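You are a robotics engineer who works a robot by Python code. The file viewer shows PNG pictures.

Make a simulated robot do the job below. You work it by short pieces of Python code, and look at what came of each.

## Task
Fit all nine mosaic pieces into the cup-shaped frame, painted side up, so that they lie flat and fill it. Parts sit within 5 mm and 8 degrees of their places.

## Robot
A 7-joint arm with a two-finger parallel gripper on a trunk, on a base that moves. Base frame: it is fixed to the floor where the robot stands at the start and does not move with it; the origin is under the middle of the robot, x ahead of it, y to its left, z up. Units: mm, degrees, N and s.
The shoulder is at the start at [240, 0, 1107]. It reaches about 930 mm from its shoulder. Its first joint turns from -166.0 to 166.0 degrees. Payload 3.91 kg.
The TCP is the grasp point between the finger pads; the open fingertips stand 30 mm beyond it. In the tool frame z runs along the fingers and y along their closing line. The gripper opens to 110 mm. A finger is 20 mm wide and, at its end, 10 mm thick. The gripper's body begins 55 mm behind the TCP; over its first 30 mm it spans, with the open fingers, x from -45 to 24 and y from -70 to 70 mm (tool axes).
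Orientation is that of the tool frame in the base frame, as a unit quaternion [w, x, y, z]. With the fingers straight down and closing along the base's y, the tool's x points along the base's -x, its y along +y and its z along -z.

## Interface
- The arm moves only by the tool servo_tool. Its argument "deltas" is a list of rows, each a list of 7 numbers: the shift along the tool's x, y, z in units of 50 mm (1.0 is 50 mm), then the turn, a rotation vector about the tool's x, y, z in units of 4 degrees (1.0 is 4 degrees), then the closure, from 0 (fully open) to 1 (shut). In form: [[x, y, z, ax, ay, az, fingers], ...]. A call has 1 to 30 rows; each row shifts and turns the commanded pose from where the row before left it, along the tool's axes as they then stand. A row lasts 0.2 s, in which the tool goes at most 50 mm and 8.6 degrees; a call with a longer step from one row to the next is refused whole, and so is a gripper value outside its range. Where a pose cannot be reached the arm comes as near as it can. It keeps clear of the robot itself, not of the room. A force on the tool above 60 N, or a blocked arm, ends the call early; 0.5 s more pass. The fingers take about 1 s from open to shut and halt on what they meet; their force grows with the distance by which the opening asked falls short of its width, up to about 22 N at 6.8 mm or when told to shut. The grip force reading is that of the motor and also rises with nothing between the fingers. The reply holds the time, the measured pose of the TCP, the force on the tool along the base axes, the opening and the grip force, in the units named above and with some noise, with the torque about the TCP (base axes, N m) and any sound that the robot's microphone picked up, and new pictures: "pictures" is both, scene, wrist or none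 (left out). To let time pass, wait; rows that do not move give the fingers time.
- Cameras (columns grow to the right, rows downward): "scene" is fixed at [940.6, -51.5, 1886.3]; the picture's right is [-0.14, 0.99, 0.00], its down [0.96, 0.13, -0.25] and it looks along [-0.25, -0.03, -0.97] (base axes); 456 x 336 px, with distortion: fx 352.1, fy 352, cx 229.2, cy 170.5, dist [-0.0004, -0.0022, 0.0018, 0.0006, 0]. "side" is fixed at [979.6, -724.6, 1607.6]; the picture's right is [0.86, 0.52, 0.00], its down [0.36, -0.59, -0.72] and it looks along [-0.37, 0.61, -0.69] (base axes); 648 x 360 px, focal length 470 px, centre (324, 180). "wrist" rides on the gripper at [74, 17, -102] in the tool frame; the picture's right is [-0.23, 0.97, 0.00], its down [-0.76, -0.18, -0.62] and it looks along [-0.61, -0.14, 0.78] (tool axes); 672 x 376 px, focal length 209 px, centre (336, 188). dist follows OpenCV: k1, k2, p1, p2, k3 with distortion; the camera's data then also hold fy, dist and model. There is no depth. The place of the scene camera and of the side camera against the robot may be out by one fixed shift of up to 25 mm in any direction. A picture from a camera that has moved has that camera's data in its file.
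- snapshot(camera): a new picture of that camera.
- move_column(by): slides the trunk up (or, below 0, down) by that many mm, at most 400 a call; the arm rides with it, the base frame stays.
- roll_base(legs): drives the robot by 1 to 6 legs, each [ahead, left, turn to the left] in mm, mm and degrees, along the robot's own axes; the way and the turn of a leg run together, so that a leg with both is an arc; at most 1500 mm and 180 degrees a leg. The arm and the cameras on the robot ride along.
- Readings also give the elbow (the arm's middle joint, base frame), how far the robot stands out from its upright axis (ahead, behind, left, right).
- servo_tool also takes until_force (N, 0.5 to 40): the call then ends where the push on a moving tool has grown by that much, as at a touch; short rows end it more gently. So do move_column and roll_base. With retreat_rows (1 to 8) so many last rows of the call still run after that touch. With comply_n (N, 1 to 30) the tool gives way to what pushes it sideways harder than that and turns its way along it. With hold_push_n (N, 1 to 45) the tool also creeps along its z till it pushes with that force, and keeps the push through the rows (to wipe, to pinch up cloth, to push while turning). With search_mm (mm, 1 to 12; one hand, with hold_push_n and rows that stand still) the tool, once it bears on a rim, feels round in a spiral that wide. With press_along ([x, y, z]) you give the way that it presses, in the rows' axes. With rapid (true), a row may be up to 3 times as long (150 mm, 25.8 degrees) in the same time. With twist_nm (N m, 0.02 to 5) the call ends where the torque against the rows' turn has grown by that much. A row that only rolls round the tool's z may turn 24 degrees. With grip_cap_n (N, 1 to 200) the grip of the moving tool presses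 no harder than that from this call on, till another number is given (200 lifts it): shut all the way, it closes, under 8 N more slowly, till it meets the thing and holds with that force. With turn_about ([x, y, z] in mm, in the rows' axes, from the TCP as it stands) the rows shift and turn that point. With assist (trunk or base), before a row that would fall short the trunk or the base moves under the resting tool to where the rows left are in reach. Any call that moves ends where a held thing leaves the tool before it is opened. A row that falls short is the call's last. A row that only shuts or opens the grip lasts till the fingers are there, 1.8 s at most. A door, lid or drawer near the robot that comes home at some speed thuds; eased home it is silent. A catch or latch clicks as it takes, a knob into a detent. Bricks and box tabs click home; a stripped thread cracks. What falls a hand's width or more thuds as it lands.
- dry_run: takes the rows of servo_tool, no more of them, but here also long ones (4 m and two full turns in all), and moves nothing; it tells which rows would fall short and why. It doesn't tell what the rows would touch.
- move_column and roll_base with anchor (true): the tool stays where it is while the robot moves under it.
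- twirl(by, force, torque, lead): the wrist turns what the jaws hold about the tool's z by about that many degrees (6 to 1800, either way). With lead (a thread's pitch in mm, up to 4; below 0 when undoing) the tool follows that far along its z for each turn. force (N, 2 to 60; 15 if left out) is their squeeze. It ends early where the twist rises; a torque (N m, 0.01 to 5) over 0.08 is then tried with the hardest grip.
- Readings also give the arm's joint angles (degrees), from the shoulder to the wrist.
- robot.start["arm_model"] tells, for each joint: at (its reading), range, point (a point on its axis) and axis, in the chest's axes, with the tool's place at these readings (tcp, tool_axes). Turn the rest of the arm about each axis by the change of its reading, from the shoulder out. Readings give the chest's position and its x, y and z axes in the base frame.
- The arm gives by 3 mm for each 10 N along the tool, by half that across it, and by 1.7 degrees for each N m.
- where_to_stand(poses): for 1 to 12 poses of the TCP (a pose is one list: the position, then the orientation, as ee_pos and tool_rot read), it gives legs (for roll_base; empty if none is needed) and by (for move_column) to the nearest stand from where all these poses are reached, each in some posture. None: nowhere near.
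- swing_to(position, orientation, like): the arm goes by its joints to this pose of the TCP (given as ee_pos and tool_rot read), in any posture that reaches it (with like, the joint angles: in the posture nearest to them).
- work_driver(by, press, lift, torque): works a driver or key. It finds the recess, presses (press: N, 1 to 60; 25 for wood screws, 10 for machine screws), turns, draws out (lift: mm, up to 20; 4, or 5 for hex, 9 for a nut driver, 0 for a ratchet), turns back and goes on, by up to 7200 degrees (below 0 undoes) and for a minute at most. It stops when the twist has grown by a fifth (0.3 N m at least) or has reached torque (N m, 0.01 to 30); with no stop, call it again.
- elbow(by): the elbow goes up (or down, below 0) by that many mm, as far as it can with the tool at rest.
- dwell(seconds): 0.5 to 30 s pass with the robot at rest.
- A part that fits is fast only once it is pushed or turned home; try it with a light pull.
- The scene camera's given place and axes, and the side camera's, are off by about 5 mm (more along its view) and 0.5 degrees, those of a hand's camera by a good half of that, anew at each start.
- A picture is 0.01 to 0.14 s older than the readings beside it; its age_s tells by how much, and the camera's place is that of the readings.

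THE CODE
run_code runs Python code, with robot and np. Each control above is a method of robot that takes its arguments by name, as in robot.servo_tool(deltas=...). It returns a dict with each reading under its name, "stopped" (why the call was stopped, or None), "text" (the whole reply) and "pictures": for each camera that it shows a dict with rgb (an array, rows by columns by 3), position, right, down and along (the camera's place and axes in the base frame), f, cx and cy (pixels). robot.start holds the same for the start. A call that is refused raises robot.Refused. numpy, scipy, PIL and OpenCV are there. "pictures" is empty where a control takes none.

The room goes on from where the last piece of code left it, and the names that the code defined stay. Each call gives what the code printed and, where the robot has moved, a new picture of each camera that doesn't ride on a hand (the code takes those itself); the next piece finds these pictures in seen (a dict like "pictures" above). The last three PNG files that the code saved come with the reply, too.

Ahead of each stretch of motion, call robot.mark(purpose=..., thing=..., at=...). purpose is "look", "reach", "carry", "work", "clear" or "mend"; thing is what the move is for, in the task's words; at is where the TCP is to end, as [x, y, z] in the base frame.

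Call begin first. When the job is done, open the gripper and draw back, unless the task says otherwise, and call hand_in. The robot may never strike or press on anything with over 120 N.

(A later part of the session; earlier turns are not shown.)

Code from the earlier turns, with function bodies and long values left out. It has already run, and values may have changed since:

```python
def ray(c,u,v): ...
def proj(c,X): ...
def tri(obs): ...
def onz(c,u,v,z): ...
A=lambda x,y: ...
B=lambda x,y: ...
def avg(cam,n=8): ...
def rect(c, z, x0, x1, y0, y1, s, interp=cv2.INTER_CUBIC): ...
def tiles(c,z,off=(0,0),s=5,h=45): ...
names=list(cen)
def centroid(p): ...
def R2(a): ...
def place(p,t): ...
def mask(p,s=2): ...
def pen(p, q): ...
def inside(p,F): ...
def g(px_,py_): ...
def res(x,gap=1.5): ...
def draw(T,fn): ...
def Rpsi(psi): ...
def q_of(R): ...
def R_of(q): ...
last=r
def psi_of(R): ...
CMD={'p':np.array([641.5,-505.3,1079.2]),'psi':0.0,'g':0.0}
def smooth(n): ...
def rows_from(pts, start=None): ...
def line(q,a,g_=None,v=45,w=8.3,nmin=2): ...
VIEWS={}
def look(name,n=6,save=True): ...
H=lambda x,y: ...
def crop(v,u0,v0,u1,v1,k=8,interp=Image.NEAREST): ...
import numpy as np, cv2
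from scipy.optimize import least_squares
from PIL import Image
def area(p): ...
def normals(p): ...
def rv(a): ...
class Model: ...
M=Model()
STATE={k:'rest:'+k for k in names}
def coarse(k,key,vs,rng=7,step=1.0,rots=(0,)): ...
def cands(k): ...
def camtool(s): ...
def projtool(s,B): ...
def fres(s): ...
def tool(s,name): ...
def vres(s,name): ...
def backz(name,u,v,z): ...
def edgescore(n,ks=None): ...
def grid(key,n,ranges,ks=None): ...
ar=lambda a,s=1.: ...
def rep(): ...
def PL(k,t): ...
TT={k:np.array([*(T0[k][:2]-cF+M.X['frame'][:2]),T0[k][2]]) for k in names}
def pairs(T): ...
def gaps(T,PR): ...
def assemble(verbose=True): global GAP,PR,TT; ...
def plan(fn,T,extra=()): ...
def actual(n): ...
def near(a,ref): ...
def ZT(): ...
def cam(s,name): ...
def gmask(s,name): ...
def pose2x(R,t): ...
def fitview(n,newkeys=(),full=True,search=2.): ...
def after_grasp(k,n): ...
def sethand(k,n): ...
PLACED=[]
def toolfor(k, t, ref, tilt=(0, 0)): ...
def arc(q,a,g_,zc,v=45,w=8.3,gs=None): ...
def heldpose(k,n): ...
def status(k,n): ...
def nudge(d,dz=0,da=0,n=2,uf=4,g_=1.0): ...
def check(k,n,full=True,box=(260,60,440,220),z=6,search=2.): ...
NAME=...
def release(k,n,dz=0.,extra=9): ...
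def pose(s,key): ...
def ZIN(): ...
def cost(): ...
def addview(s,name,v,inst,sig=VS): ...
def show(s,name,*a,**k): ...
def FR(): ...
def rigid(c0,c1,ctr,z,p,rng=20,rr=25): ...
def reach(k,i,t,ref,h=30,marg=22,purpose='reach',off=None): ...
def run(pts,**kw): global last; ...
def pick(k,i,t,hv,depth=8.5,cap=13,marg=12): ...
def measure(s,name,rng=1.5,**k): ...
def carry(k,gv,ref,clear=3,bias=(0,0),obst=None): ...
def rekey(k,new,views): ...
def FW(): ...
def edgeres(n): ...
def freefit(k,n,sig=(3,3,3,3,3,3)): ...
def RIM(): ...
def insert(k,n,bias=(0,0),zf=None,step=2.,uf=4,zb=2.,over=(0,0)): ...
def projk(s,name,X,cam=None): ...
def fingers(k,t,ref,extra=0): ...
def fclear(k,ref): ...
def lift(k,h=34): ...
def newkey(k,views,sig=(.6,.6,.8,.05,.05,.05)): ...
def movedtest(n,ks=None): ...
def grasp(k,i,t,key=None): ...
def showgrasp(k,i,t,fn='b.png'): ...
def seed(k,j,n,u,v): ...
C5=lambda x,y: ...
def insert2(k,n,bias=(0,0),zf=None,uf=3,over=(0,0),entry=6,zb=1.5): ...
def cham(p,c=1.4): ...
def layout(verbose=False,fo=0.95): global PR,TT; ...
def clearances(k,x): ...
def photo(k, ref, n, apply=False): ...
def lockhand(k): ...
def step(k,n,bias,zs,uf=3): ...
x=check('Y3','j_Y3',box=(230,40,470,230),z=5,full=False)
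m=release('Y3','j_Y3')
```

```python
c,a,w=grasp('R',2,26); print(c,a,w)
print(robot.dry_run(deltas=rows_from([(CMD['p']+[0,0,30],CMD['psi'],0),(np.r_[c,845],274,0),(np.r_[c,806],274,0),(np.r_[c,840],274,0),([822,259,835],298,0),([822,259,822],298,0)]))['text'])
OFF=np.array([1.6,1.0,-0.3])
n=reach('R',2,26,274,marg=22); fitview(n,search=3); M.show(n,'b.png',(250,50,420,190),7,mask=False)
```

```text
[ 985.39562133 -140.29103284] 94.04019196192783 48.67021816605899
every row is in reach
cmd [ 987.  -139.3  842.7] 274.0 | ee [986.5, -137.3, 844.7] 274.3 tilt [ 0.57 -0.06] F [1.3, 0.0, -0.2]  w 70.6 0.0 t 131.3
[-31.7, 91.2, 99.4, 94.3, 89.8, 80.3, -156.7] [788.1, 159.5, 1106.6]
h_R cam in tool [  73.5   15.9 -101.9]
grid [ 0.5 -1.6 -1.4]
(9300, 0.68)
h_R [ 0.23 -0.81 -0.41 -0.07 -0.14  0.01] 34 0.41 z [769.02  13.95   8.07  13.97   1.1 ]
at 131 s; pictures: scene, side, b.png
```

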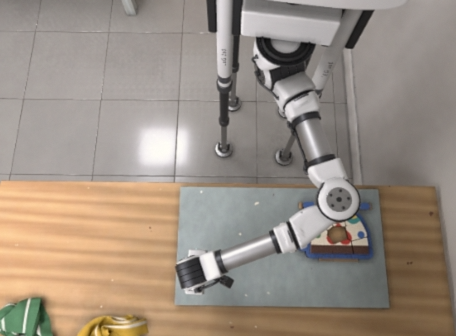

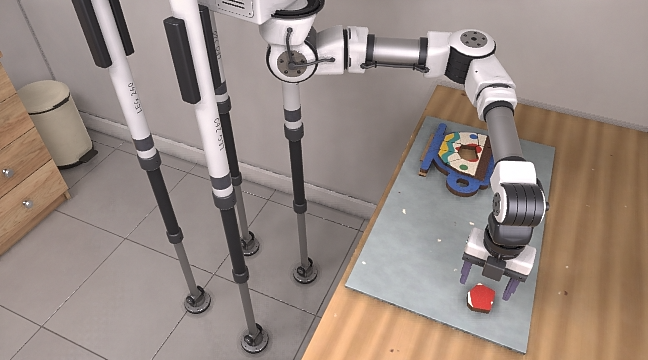

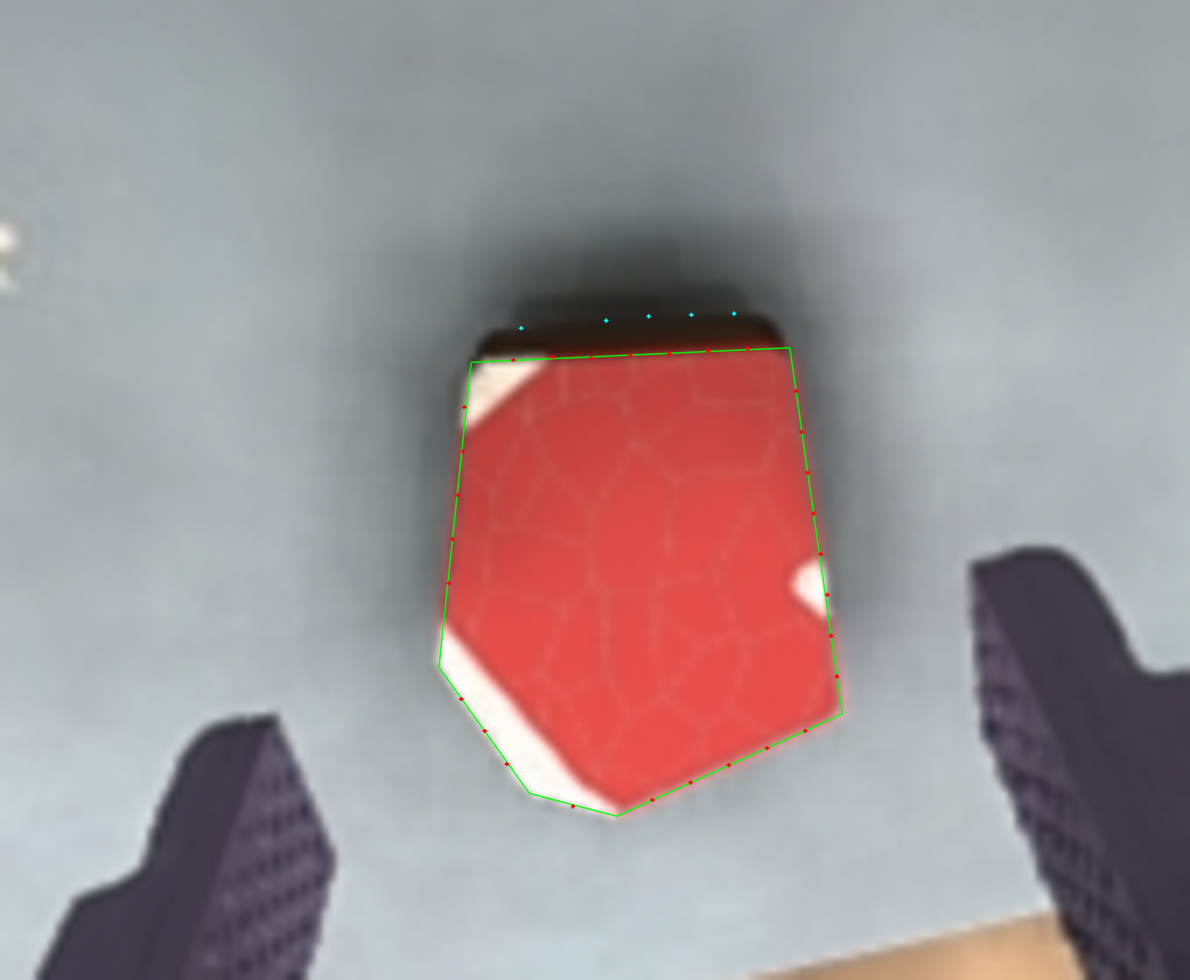

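```python
g_=pick('R',2,26,'h_R',depth=7.8); photo('R','h_R',g_); n=lift('R'); photo('R','h_R',n); OFF=np.array([1.6,0.4,1.6]); n=carry('R',n,297,clear=4.5); photo('R','h_R',n); clearances('R',heldpose('R',n)); movedtest(n)
```

```text
actual [ 985.4 -138.8  844.3] 274.19 [ 0.48 -0.15] off [ 1.64 -0.46 -1.63] grasp [ 985.4 -140.2] 274.0 48.7
cmd [ 987.  -140.7  805.4] 273.9 | ee [986.2, -140.2, 805.3] 273.65 tilt [ 0.25 -0.24] F [0.0, 0.0, -0.3] [-0.19, -0.13, -0.16] w 47.9 11.5 t 133.5
g_R cam in tool [  74.2   16.  -104. ]
grid [-2.  -2.  -1.4]
grid rest:R:g_R [-1.5  -0.75  0.  ]
(9330, 0.68)
g_R [-0.   -0.01 -0.54 -0.01 -0.04 -0.  ] 30 0.55 z [769.03  13.95   8.07  13.97   1.1 ]
moved by grasp [ 0.14  0.6  -0.14  0.02  0.11  0.08] in hand [ -1.84   1.57  86.33 -23.73  -0.5    0.41] depth 6.27
actual [ 985.37 -140.11  806.73] 273.53 [ 0.44 -0.27] off [ 1.65 -0.57 -1.31]
true depth 8.15
photo R h_R g_R [-0.05 -0.04  0.74] 4115 rms 0.044
cmd [ 987.  -140.7  839.4] 273.9 | ee [986.5, -139.9, 839.8] 273.65 tilt [ 0.25 -0.24] F [0.0, -0.4, -0.2]  w 47.9 12.1 t 134.7
l_R cam in tool [  73.    15.9 -103.6]
grid [-2.  -2.  -1.4]
l_R [-0. -0. -0. -0. -0.  0.] 29 0.47 z [769.03  13.95   8.07  13.97   1.1 ]
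hand drift [ 0.09 -0.15 -0.21 -0.11  0.06  0.1 ]
photo R h_R l_R [-0.02  0.05  0.89] 4117 rms 0.045
piece gaps min/med [0.98 1.45] tip 1.17
   ('G', 3, 'R', 4) [0.98 1.34]
   ('Y1', 2, 'R', 5) [1.49 1.58]
   ('B1', 2, 'R', 2) [1.09 1.4 ]
   ('R', 0, 'Y3', 2) [2.03 1.77]
   ('R', 1, 'U', 5) [1.   1.28]
   ('R', 3, 'B2', 0) [2.52 1.9 ]
cmd [823.2 258.  836. ] 297.6 | ee [821.9, 258.2, 832.8] 297.58 tilt [ 0.23 -0.28] F [0.1, -0.6, 0.5]  w 47.9 11.5 t 137.9
[-91.9, 95.1, 104.0, 115.2, 91.3, 74.8, -140.2] [486.3, 359.2, 1131.6]
p_R cam in tool [  73.3   13.2 -103. ]
grid [1.5 1.5 0. ]
(9542, 0.68)
p_R [ 1.71  1.29 -0.05  0.07 -0.12 -0.  ] 183 0.6 z [769.06  13.94   8.07  13.97   1.11]
held [821.22 259.45  23.51 809.91   0.04   0.25] above seat 17.72 err [-0.85 -0.37  0.22] hand drift [ 0.03 -0.05 -0.2  -0.09  0.04  0.09]
   ('G', 3, 'R', 4) [0.55 0.94] *
   ('Y1', 2, 'R', 5) [0.61 0.77] *
   ('B1', 2, 'R', 2) [1.95 2.39] *
   ('R', 0, 'Y3', 2) [1.19 0.83] *
   ('R', 1, 'U', 5) [1.23 1.39] *
   ('R', 3, 'B2', 0) [2.8  2.09] *
actual [820.54 257.22 833.74] 297.38 [ 0.38 -0.2 ] off [2.67 0.79 2.31]
photo R h_R p_R [0.14 0.12 0.69] 4115 rms 0.036
clear {'B2': 2.05, 'G': 0.57, 'B1': 1.92, 'Y1': 0.6, 'Y2': 5.66, 'U': 1.22, 'Y3': 0.8}
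moved? {'B3': [0.02, -0.01, -0.05], 'B1': [-0.0, 0.02, 0.0], 'Y1': [0.09, 0.04, 0.06], 'Y2': [-0.0, -0.0, -0.01], 'U': [0.0, -0.04, -0.04], 'Y3': [-0.02, -0.0, 0.09]}
at 138 s; pictures: scene, side, a.png
```

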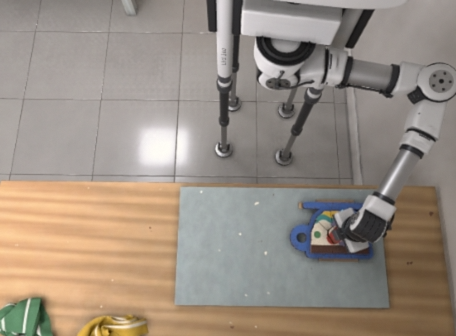

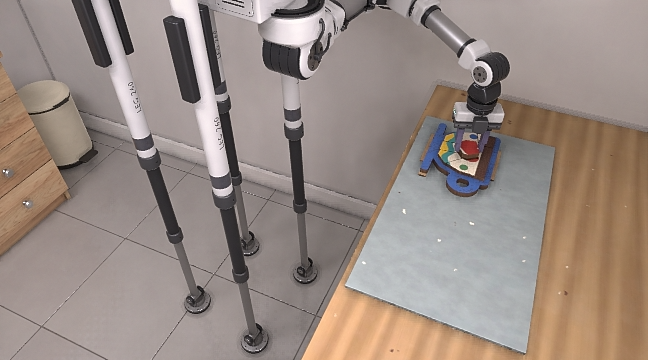

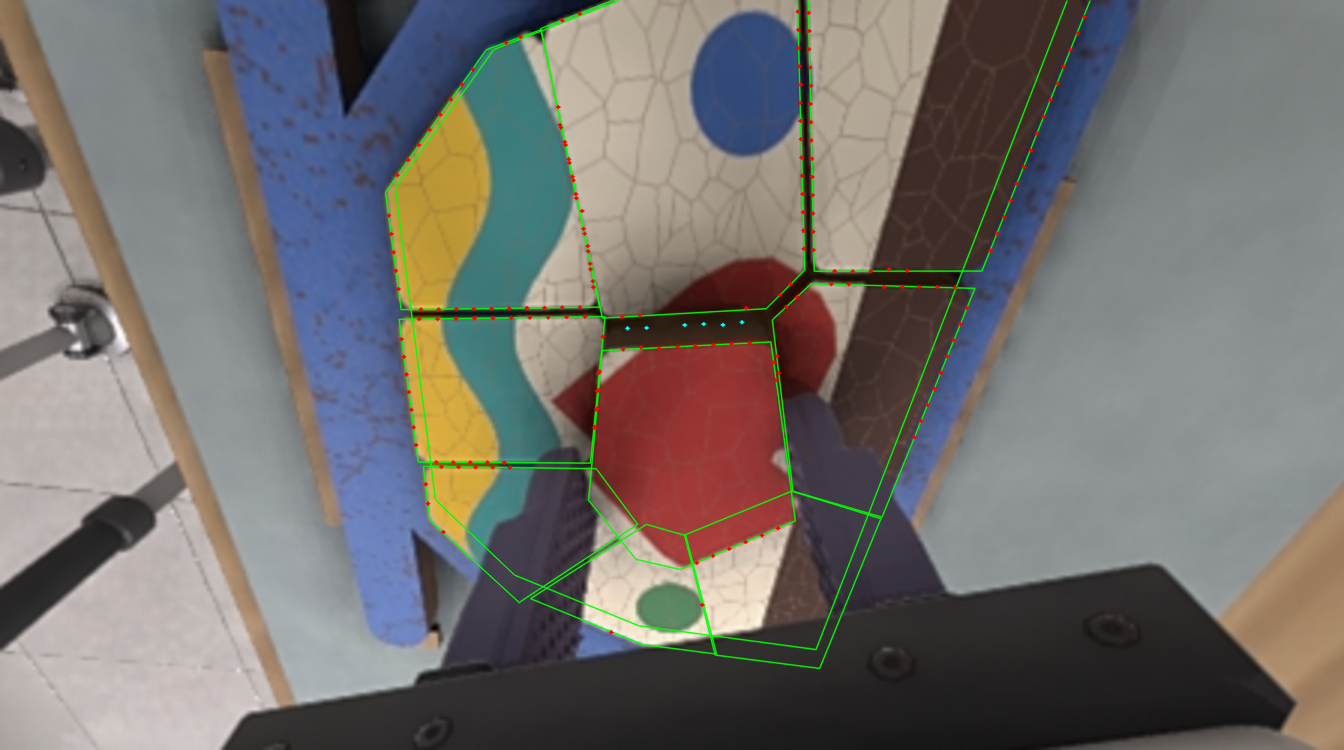

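```python
p,ps,tl=actual('p_R'); dz=ZIN()+1.3+FR()-p[2]; print(dz)
p0=CMD['p'].copy(); a=CMD['psi']-0.45
pts=[(p0+[0.65,0.2,z],a,1.0) for z in np.r_[-.4,np.linspace(-1.4,dz,8)]]; pts+=[pts[-1]]*3
r=run(pts,until_force=3); x=check('R','i_R',box=(230,40,470,230),z=5); clearances('R',x); movedtest('i_R'); print('tip above tops',actual('i_R')[0][2]-FR()-ZIN())
```

```text
-8.407358979414994
cmd [823.9 258.2 827.6] 297.1 | ee [823.7, 260.1, 825.3] 296.97 tilt [ 0.29 -0.18] F [0.1, 0.2, -0.5] [-0.27, -0.14, -0.24] w 47.9 11.4 t 140.5
i_R cam in tool [  72.7   14.9 -103.5]
grid [ 0.1  0.1 -0.7]
(9722, 0.68)
i_R [ 0.16 -0.19 -0.75  0.05 -0.03  0.11] 180 0.77 z [769.06  13.94   8.07  13.97   1.11]
held [823.1  260.02  23.03 802.3    0.08   0.39] above seat 10.11 err [ 1.03  0.2  -0.27] hand drift [ 0.03 -0.02 -0.18 -0.06  0.03  0.13]
   ('G', 3, 'R', 4) [1.26 1.58] *
   ('Y1', 2, 'R', 5) [2.39 2.41] *
   ('B1', 2, 'R', 2) [0.13 0.25] *
   ('R', 0, 'Y3', 2) [3.11 2.96] *
   ('R', 1, 'U', 5) [1.12 1.52] *
   ('R', 3, 'B2', 0) [1.89 1.39] *
actual [822.43 257.78 826.09] 296.87 [ 0.27 -0.19] off [1.43 0.43 1.55]
clear {'B2': 1.36, 'G': 1.27, 'B1': 0.12, 'Y1': 2.39, 'Y2': 6.96, 'U': 1.09, 'Y3': 2.95}
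moved? {'B3': [0.01, -0.05, 0.04], 'B1': [0.05, 0.1, -0.06], 'Y1': [-0.03, 0.04, -0.25], 'Y2': [0.0, -0.01, -0.04], 'U': [0.0, 0.0, -0.0], 'Y3': [-0.03, -0.02, -0.05]}
tip above tops 2.055288344850851
at 141 s; pictures: scene, side, a.png
```

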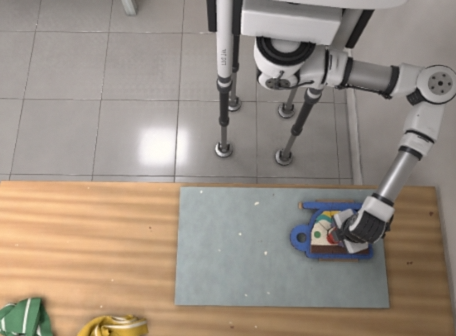

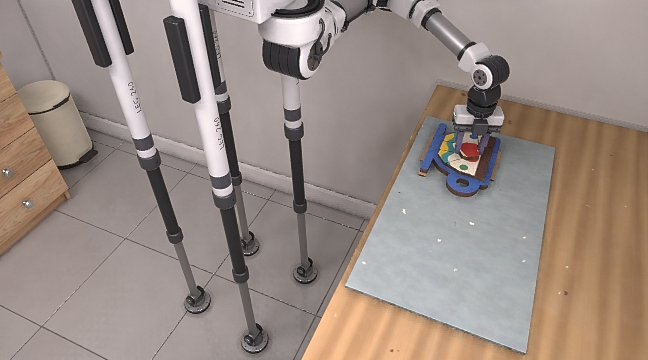

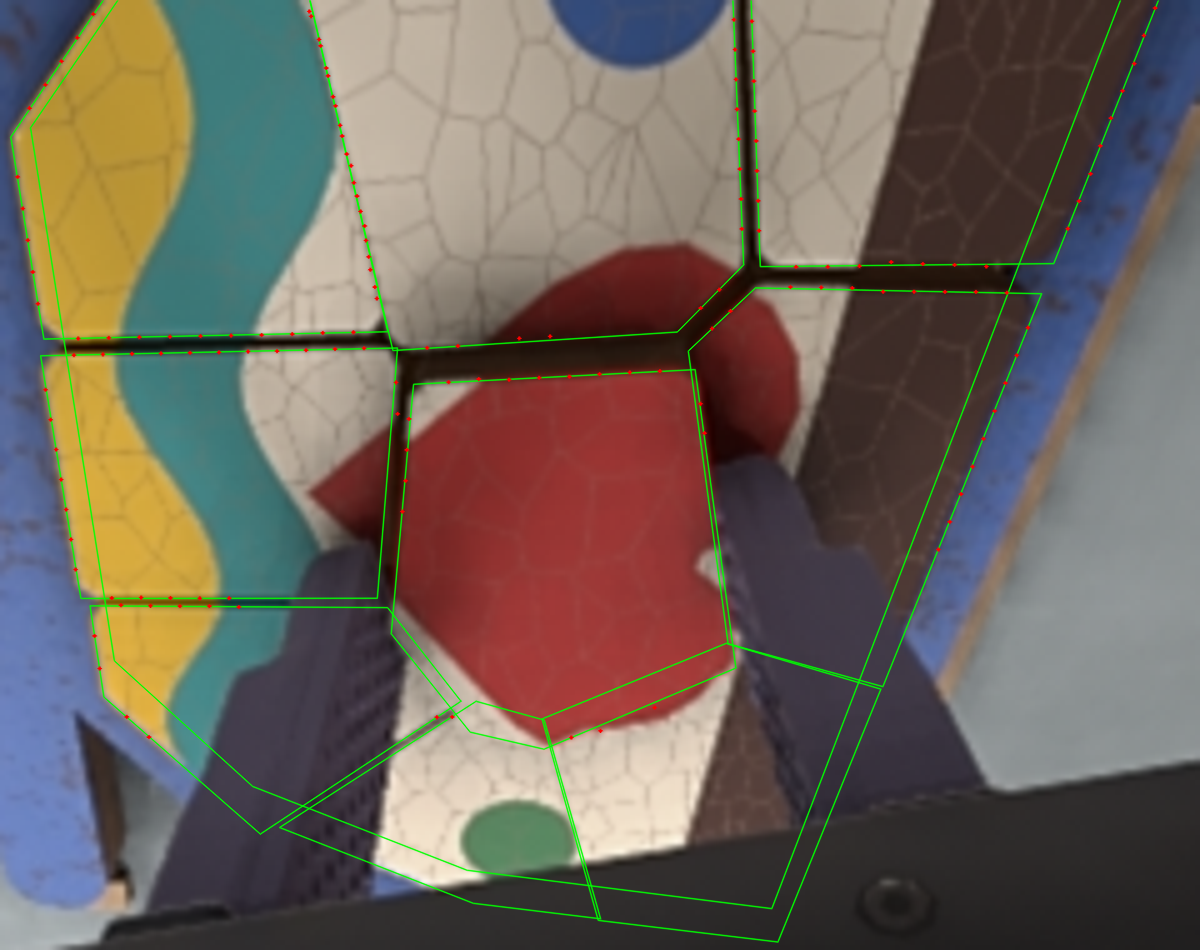

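```python
q=CMD['p']+[-0.3,0,-1.2]; w=last['grip_width']
robot.mark(purpose="clear",thing=NAME['R'],at=[float(v) for v in q])
x=heldpose('R','i_R')
r=run([(q,CMD['psi'],1.0),(q,CMD['psi'],1.0),(q,CMD['psi'],1-(w+10)/110),(q,CMD['psi'],1-(w+10)/110)]); print(r['text'])
look('r_R',save=False); M.add('in:R',[x[0],x[1],x[2],0,0,0],[3,3,4,.1,.1,.1]); STATE['R']='in:R'; M.addview('r_R',VIEWS['r_R'],STATE); fitview('r_R',['in:R']); PLACED.append('R')
freefit('R','r_R'); movedtest('r_R'); M.show('r_R','a.png',(230,40,470,230),5,mask=False); crop(VIEWS['r_R'],200,0,500,230,4,Image.BICUBIC).save('b.png')
```

```text
cmd [823.6 258.2 826.4] 297.1 | ee [823.7, 258.6, 823.7] 296.97 tilt [ 0.29 -0.18] F [-0.4, 0.5, 0.2] [0.04, -0.02, -0.11] w 57.9 0.0 t 141.6
time: 141.6
ee_pos: [823.7, 258.6, 823.7]
tool_rot: [0.003, 0.523, 0.853, 0.0]
force: [-0.4, 0.5, 0.2]
mean force: [0.04, -0.02, -0.11]
moment: [-0.01, 0.01, 0.03]
grip_width: 57.9
grasp_force: 0.0
joint angles: [-91.4, 94.4, 105.0, 114.6, 92.1, 74.2, -139.7]
elbow: [488.8, 360.9, 1125.1]
joints allow a turn about the tool's z of: [310.0, -30.0]
trunk travel left (down, up): [-622.0, 61.0]
robot x, y, heading: [223.9, 1.6, -0.0]
stands out: [660.0, 340.0, 424.0, 340.0]
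chest position: [363.8, 1.2, 1107.7]
chest axes: [[1.0, 0.0022, 0.0], [-0.0022, 1.0, 0.0], [0.0, 0.0, 1.0]]
r_R cam in tool [  73.4   16.1 -103.7]
grid [-0.6  0.1 -0.7]
grid in:R [0. 0. 0.]
(9939, 0.68)
r_R [-0.44  0.04 -0.44  0.08  0.   -0.04] 217 0.68 z [769.08  13.94   8.07  13.96   1.11]
R r_R top above rim 9.42 d [ 0.01  0.07 -0.    0.19 -0.1   0.3 ] sd [0.04 0.1  0.13 0.21 0.24 0.26]
moved? {'B3': [-0.01, 0.04, -0.01], 'B1': [-0.0, 0.11, 0.04], 'Y1': [-0.09, 0.03, -0.26], 'Y2': [0.01, -0.02, -0.03], 'U': [0.01, -0.01, -0.02], 'Y3': [-0.01, -0.01, -0.05], 'R': [-0.0, -0.0, -0.0]}
at 142 s; pictures: scene, side, a.png, b.png
```

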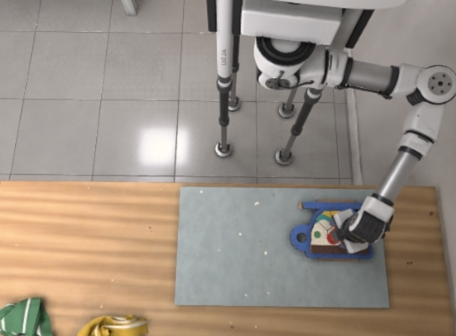

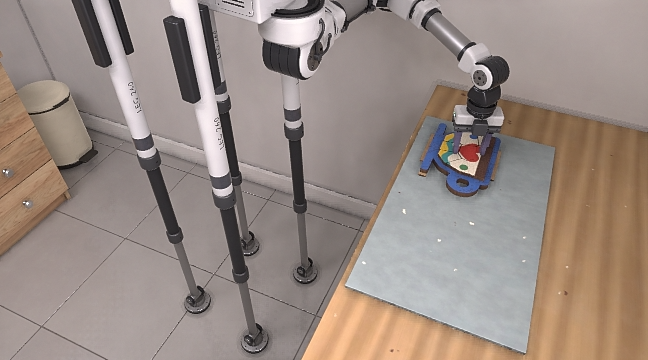

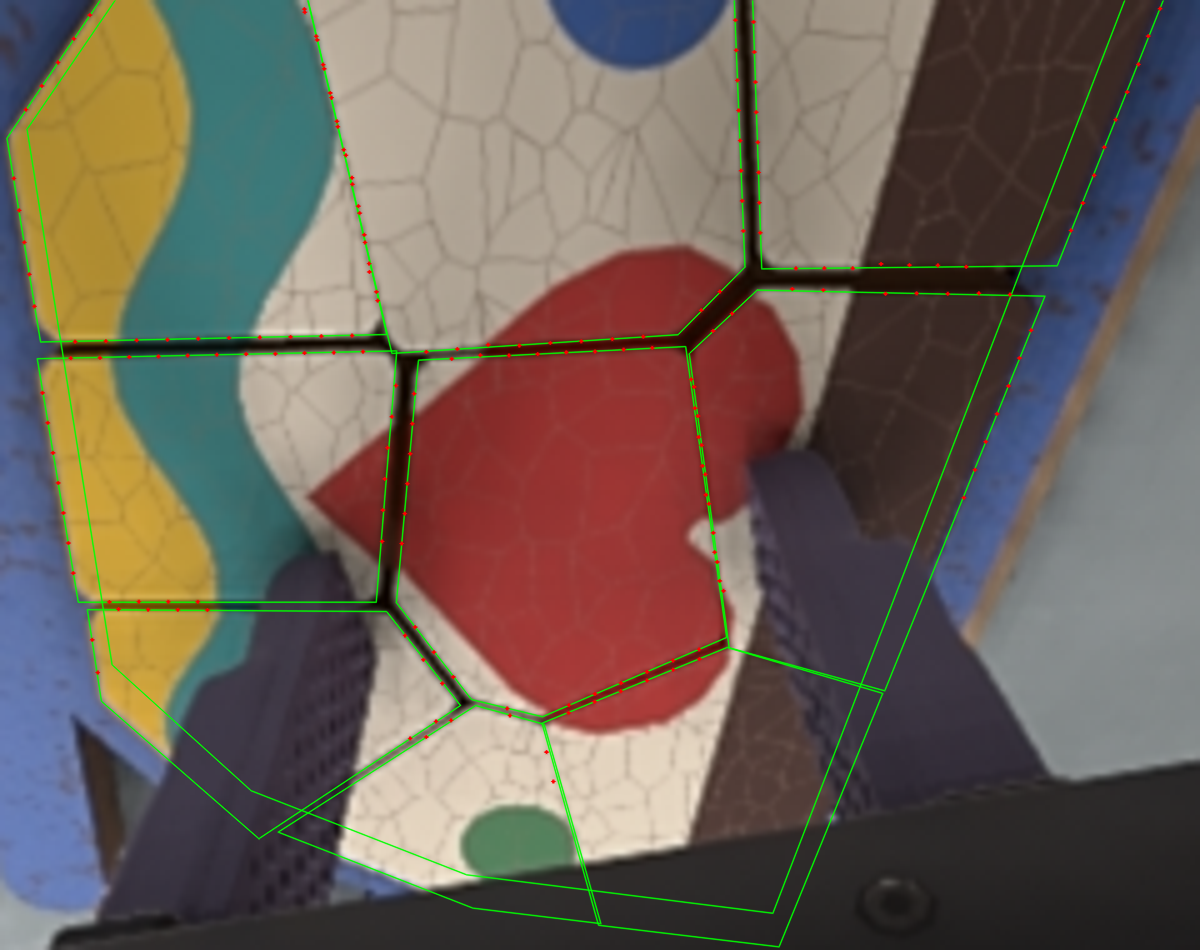

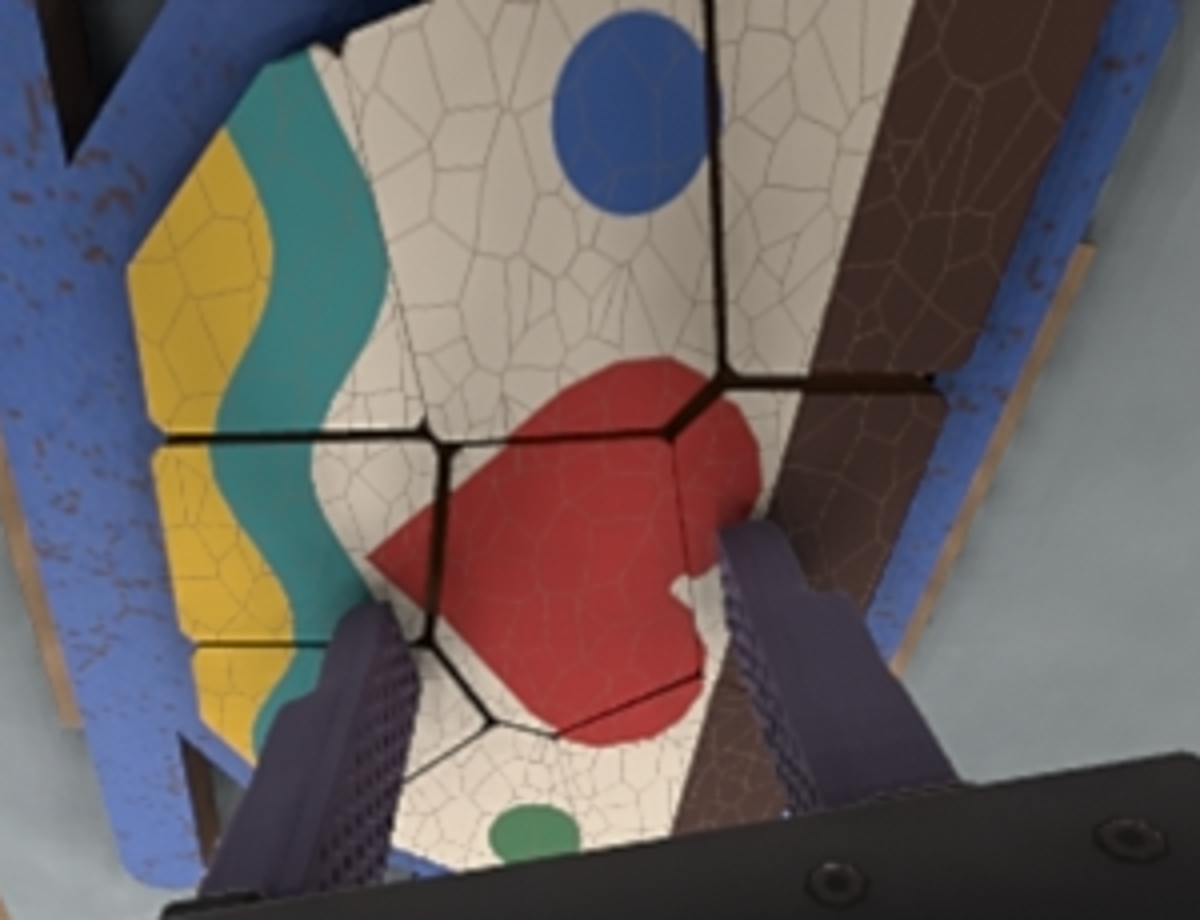

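```python
q=CMD['p']+[0,0,130]; robot.mark(purpose="clear",thing="finished mosaic",at=[float(v) for v in q])
pts=line(q,CMD['psi'],g_=0.0,v=32); pts[0]=(pts[0][0],pts[0][1],CMD['g']); r=run(pts)
look('end',save=False); M.addview('end',VIEWS['end'],STATE); fitview('end',search=3); movedtest('end')
for k in names: freefit(k,'end',(1,1,1,3,0,0))
cur={k:M.X[STATE[k]][:3].copy() for k in names}
TT={k:v.copy() for k,v in cur.items()}
PRn=[p for p in pairs(TT) if p[:4]!=('Y2',4,'F',5)]; isF=np.array([p[2]=='F' for p in PRn])
for gF in(0.6,1.5):
    s=least_squares(lambda x:(gaps({k:x[3*i:3*i+3] for i,k in enumerate(names)},PRn)-np.where(isF,gF,x[-1])[:,None]).ravel(),np.r_[np.concatenate([cur[k] for k in names]),1])
    print('even joints',gF,round(s.x[-1],2),{k:(round(float(np.linalg.norm(cur[k][:2]-s.x[3*i:3*i+2])),1),round(float(cur[k][2]-s.x[3*i+2]),1)) for i,k in enumerate(names)})
crop(VIEWS['end'],230,0,450,170,5,Image.BICUBIC).save('a.png'); SD2=avg('side',8); crop(SD2,410,115,520,205,10,Image.LANCZOS).save('b.png')
```

```text
cmd [823.6 258.2 956.4] 297.1 | ee [821.1, 260.1, 955.6] 297.07 tilt [ 0.39 -0.24] F [0.5, 0.7, 0.6]  w 109.8 0.1 t 143.5
end cam in tool [  71.9   16.9 -102. ]
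grid [-0.9  0.5 -1.4]
(10107, 0.68)
end [-1.03  0.75 -0.57 -0.05 -0.    0.1 ] 168 0.63 z [769.08  13.94   8.07  13.97   1.11]
moved? {'B3': [0.17, -0.34, -0.33], 'B2': [-0.06, 0.14, 0.15], 'G': [-0.08, -0.01, 0.21], 'B1': [0.12, 0.08, 0.05], 'Y1': [0.02, 0.01, 0.05], 'Y2': [-0.06, -0.06, 0.22], 'U': [-0.03, 0.05, 0.08], 'Y3': [-0.02, -0.05, 0.09], 'R': [0.02, 0.05, -0.15]}
G end top above rim 8.89 d [-0.09 -0.15  0.19 -0.27  0.    0.  ] sd [0.15 0.64 0.33 1.23 0.   0.  ]
Y1 end top above rim 8.81 d [-0.   -0.13  0.07 -0.37  0.    0.  ] sd [0.09 0.23 0.28 0.59 0.   0.  ]
Y2 end top above rim 9.79 d [0.01 0.02 0.24 0.44 0.   0.  ] sd [0.1  0.11 0.18 0.53 0.   0.  ]
B1 end top above rim 9.93 d [-0.09  0.34  0.01  0.74  0.    0.  ] sd [0.39 0.51 0.23 1.29 0.   0.  ]
R end top above rim 9.49 d [ 0.    0.11 -0.1   0.25  0.    0.  ] sd [0.09 0.15 0.35 0.55 0.   0.  ]
B2 end top above rim 8.79 d [ 0.04 -0.    0.16 -0.41  0.    0.  ] sd [0.19 0.27 0.26 0.63 0.   0.  ]
Y3 end top above rim 9.16 d [-0.02 -0.04  0.09  0.02  0.    0.  ] sd [0.13 0.19 0.19 0.7  0.   0.  ]
B3 end top above rim 9.15 d [ 0.15 -0.35 -0.34  0.05  0.    0.  ] sd [0.6  0.24 0.34 2.32 0.   0.  ]
U end top above rim 9.0 d [-0.05  0.04  0.07 -0.22  0.    0.  ] sd [0.09 0.06 0.23 0.46 0.   0.  ]
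even joints 0.6 1.22 {'G': (1.7, -0.4), 'Y1': (1.1, -0.1), 'Y2': (0.7, 0.1), 'B1': (1.8, -0.2), 'R': (1.0, 0.0), 'B2': (0.7, -0.4), 'Y3': (1.0, 0.1), 'B3': (0.4, 0.5), 'U': (0.6, 0.2)}
even joints 1.5 0.36 {'G': (2.0, -0.3), 'Y1': (1.7, -0.0), 'Y2': (1.2, -0.1), 'B1': (2.1, -0.2), 'R': (1.0, -0.0), 'B2': (1.8, -0.4), 'Y3': (1.7, 0.0), 'B3': (1.7, 0.5), 'U': (0.9, 0.2)}
at 143 s; pictures: scene, side, a.png, b.png
```

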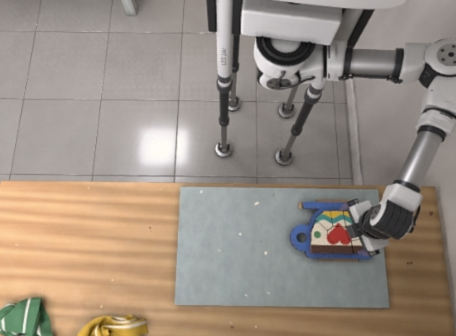

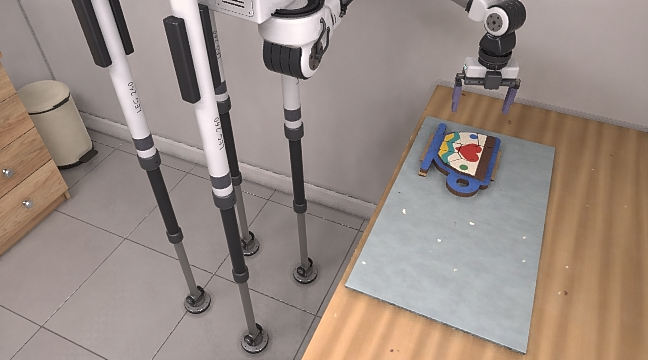

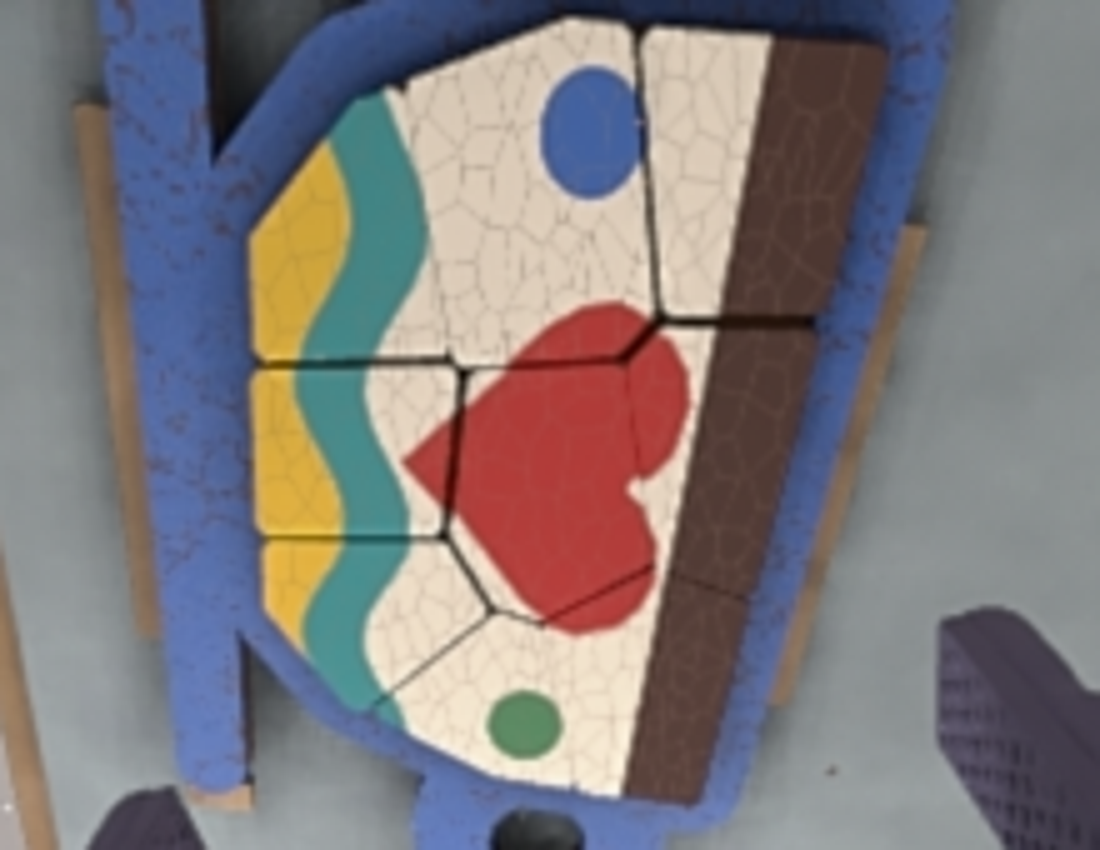

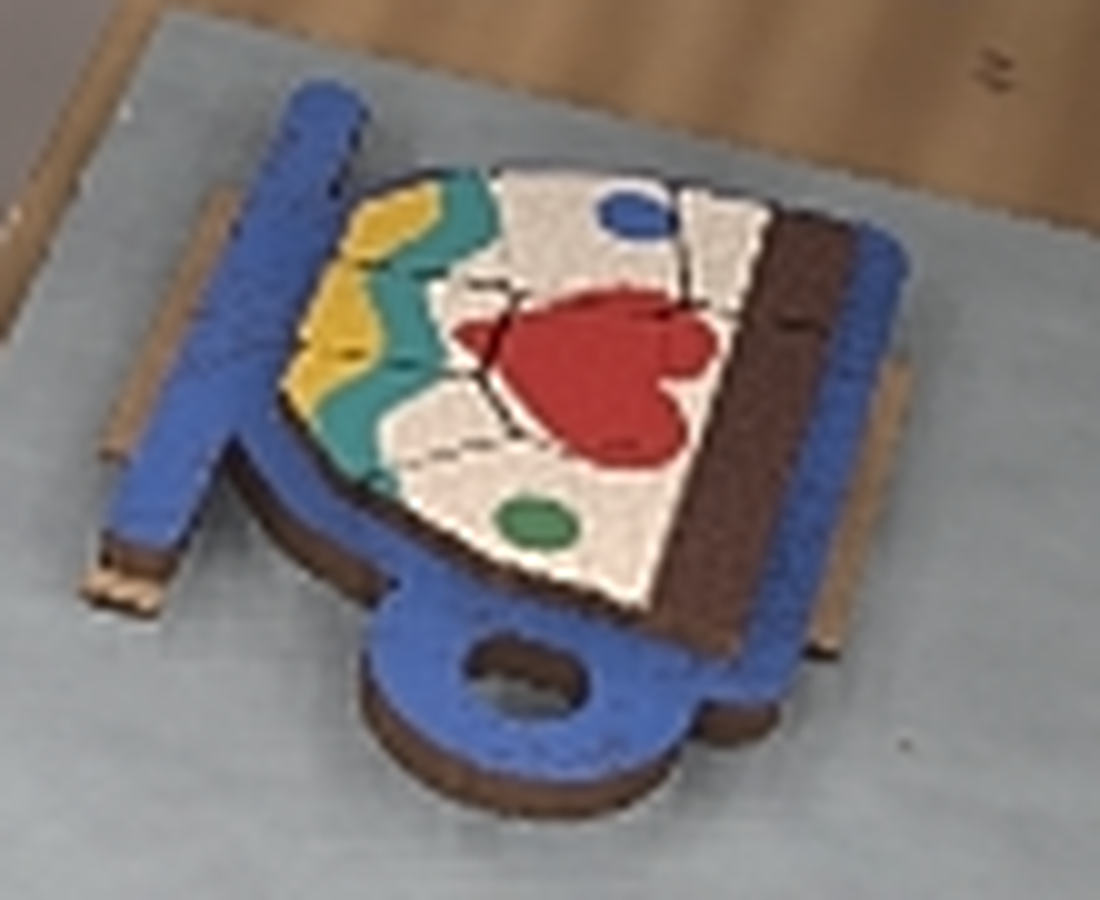

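Request:
hand_in()

```text
Handed in.
```

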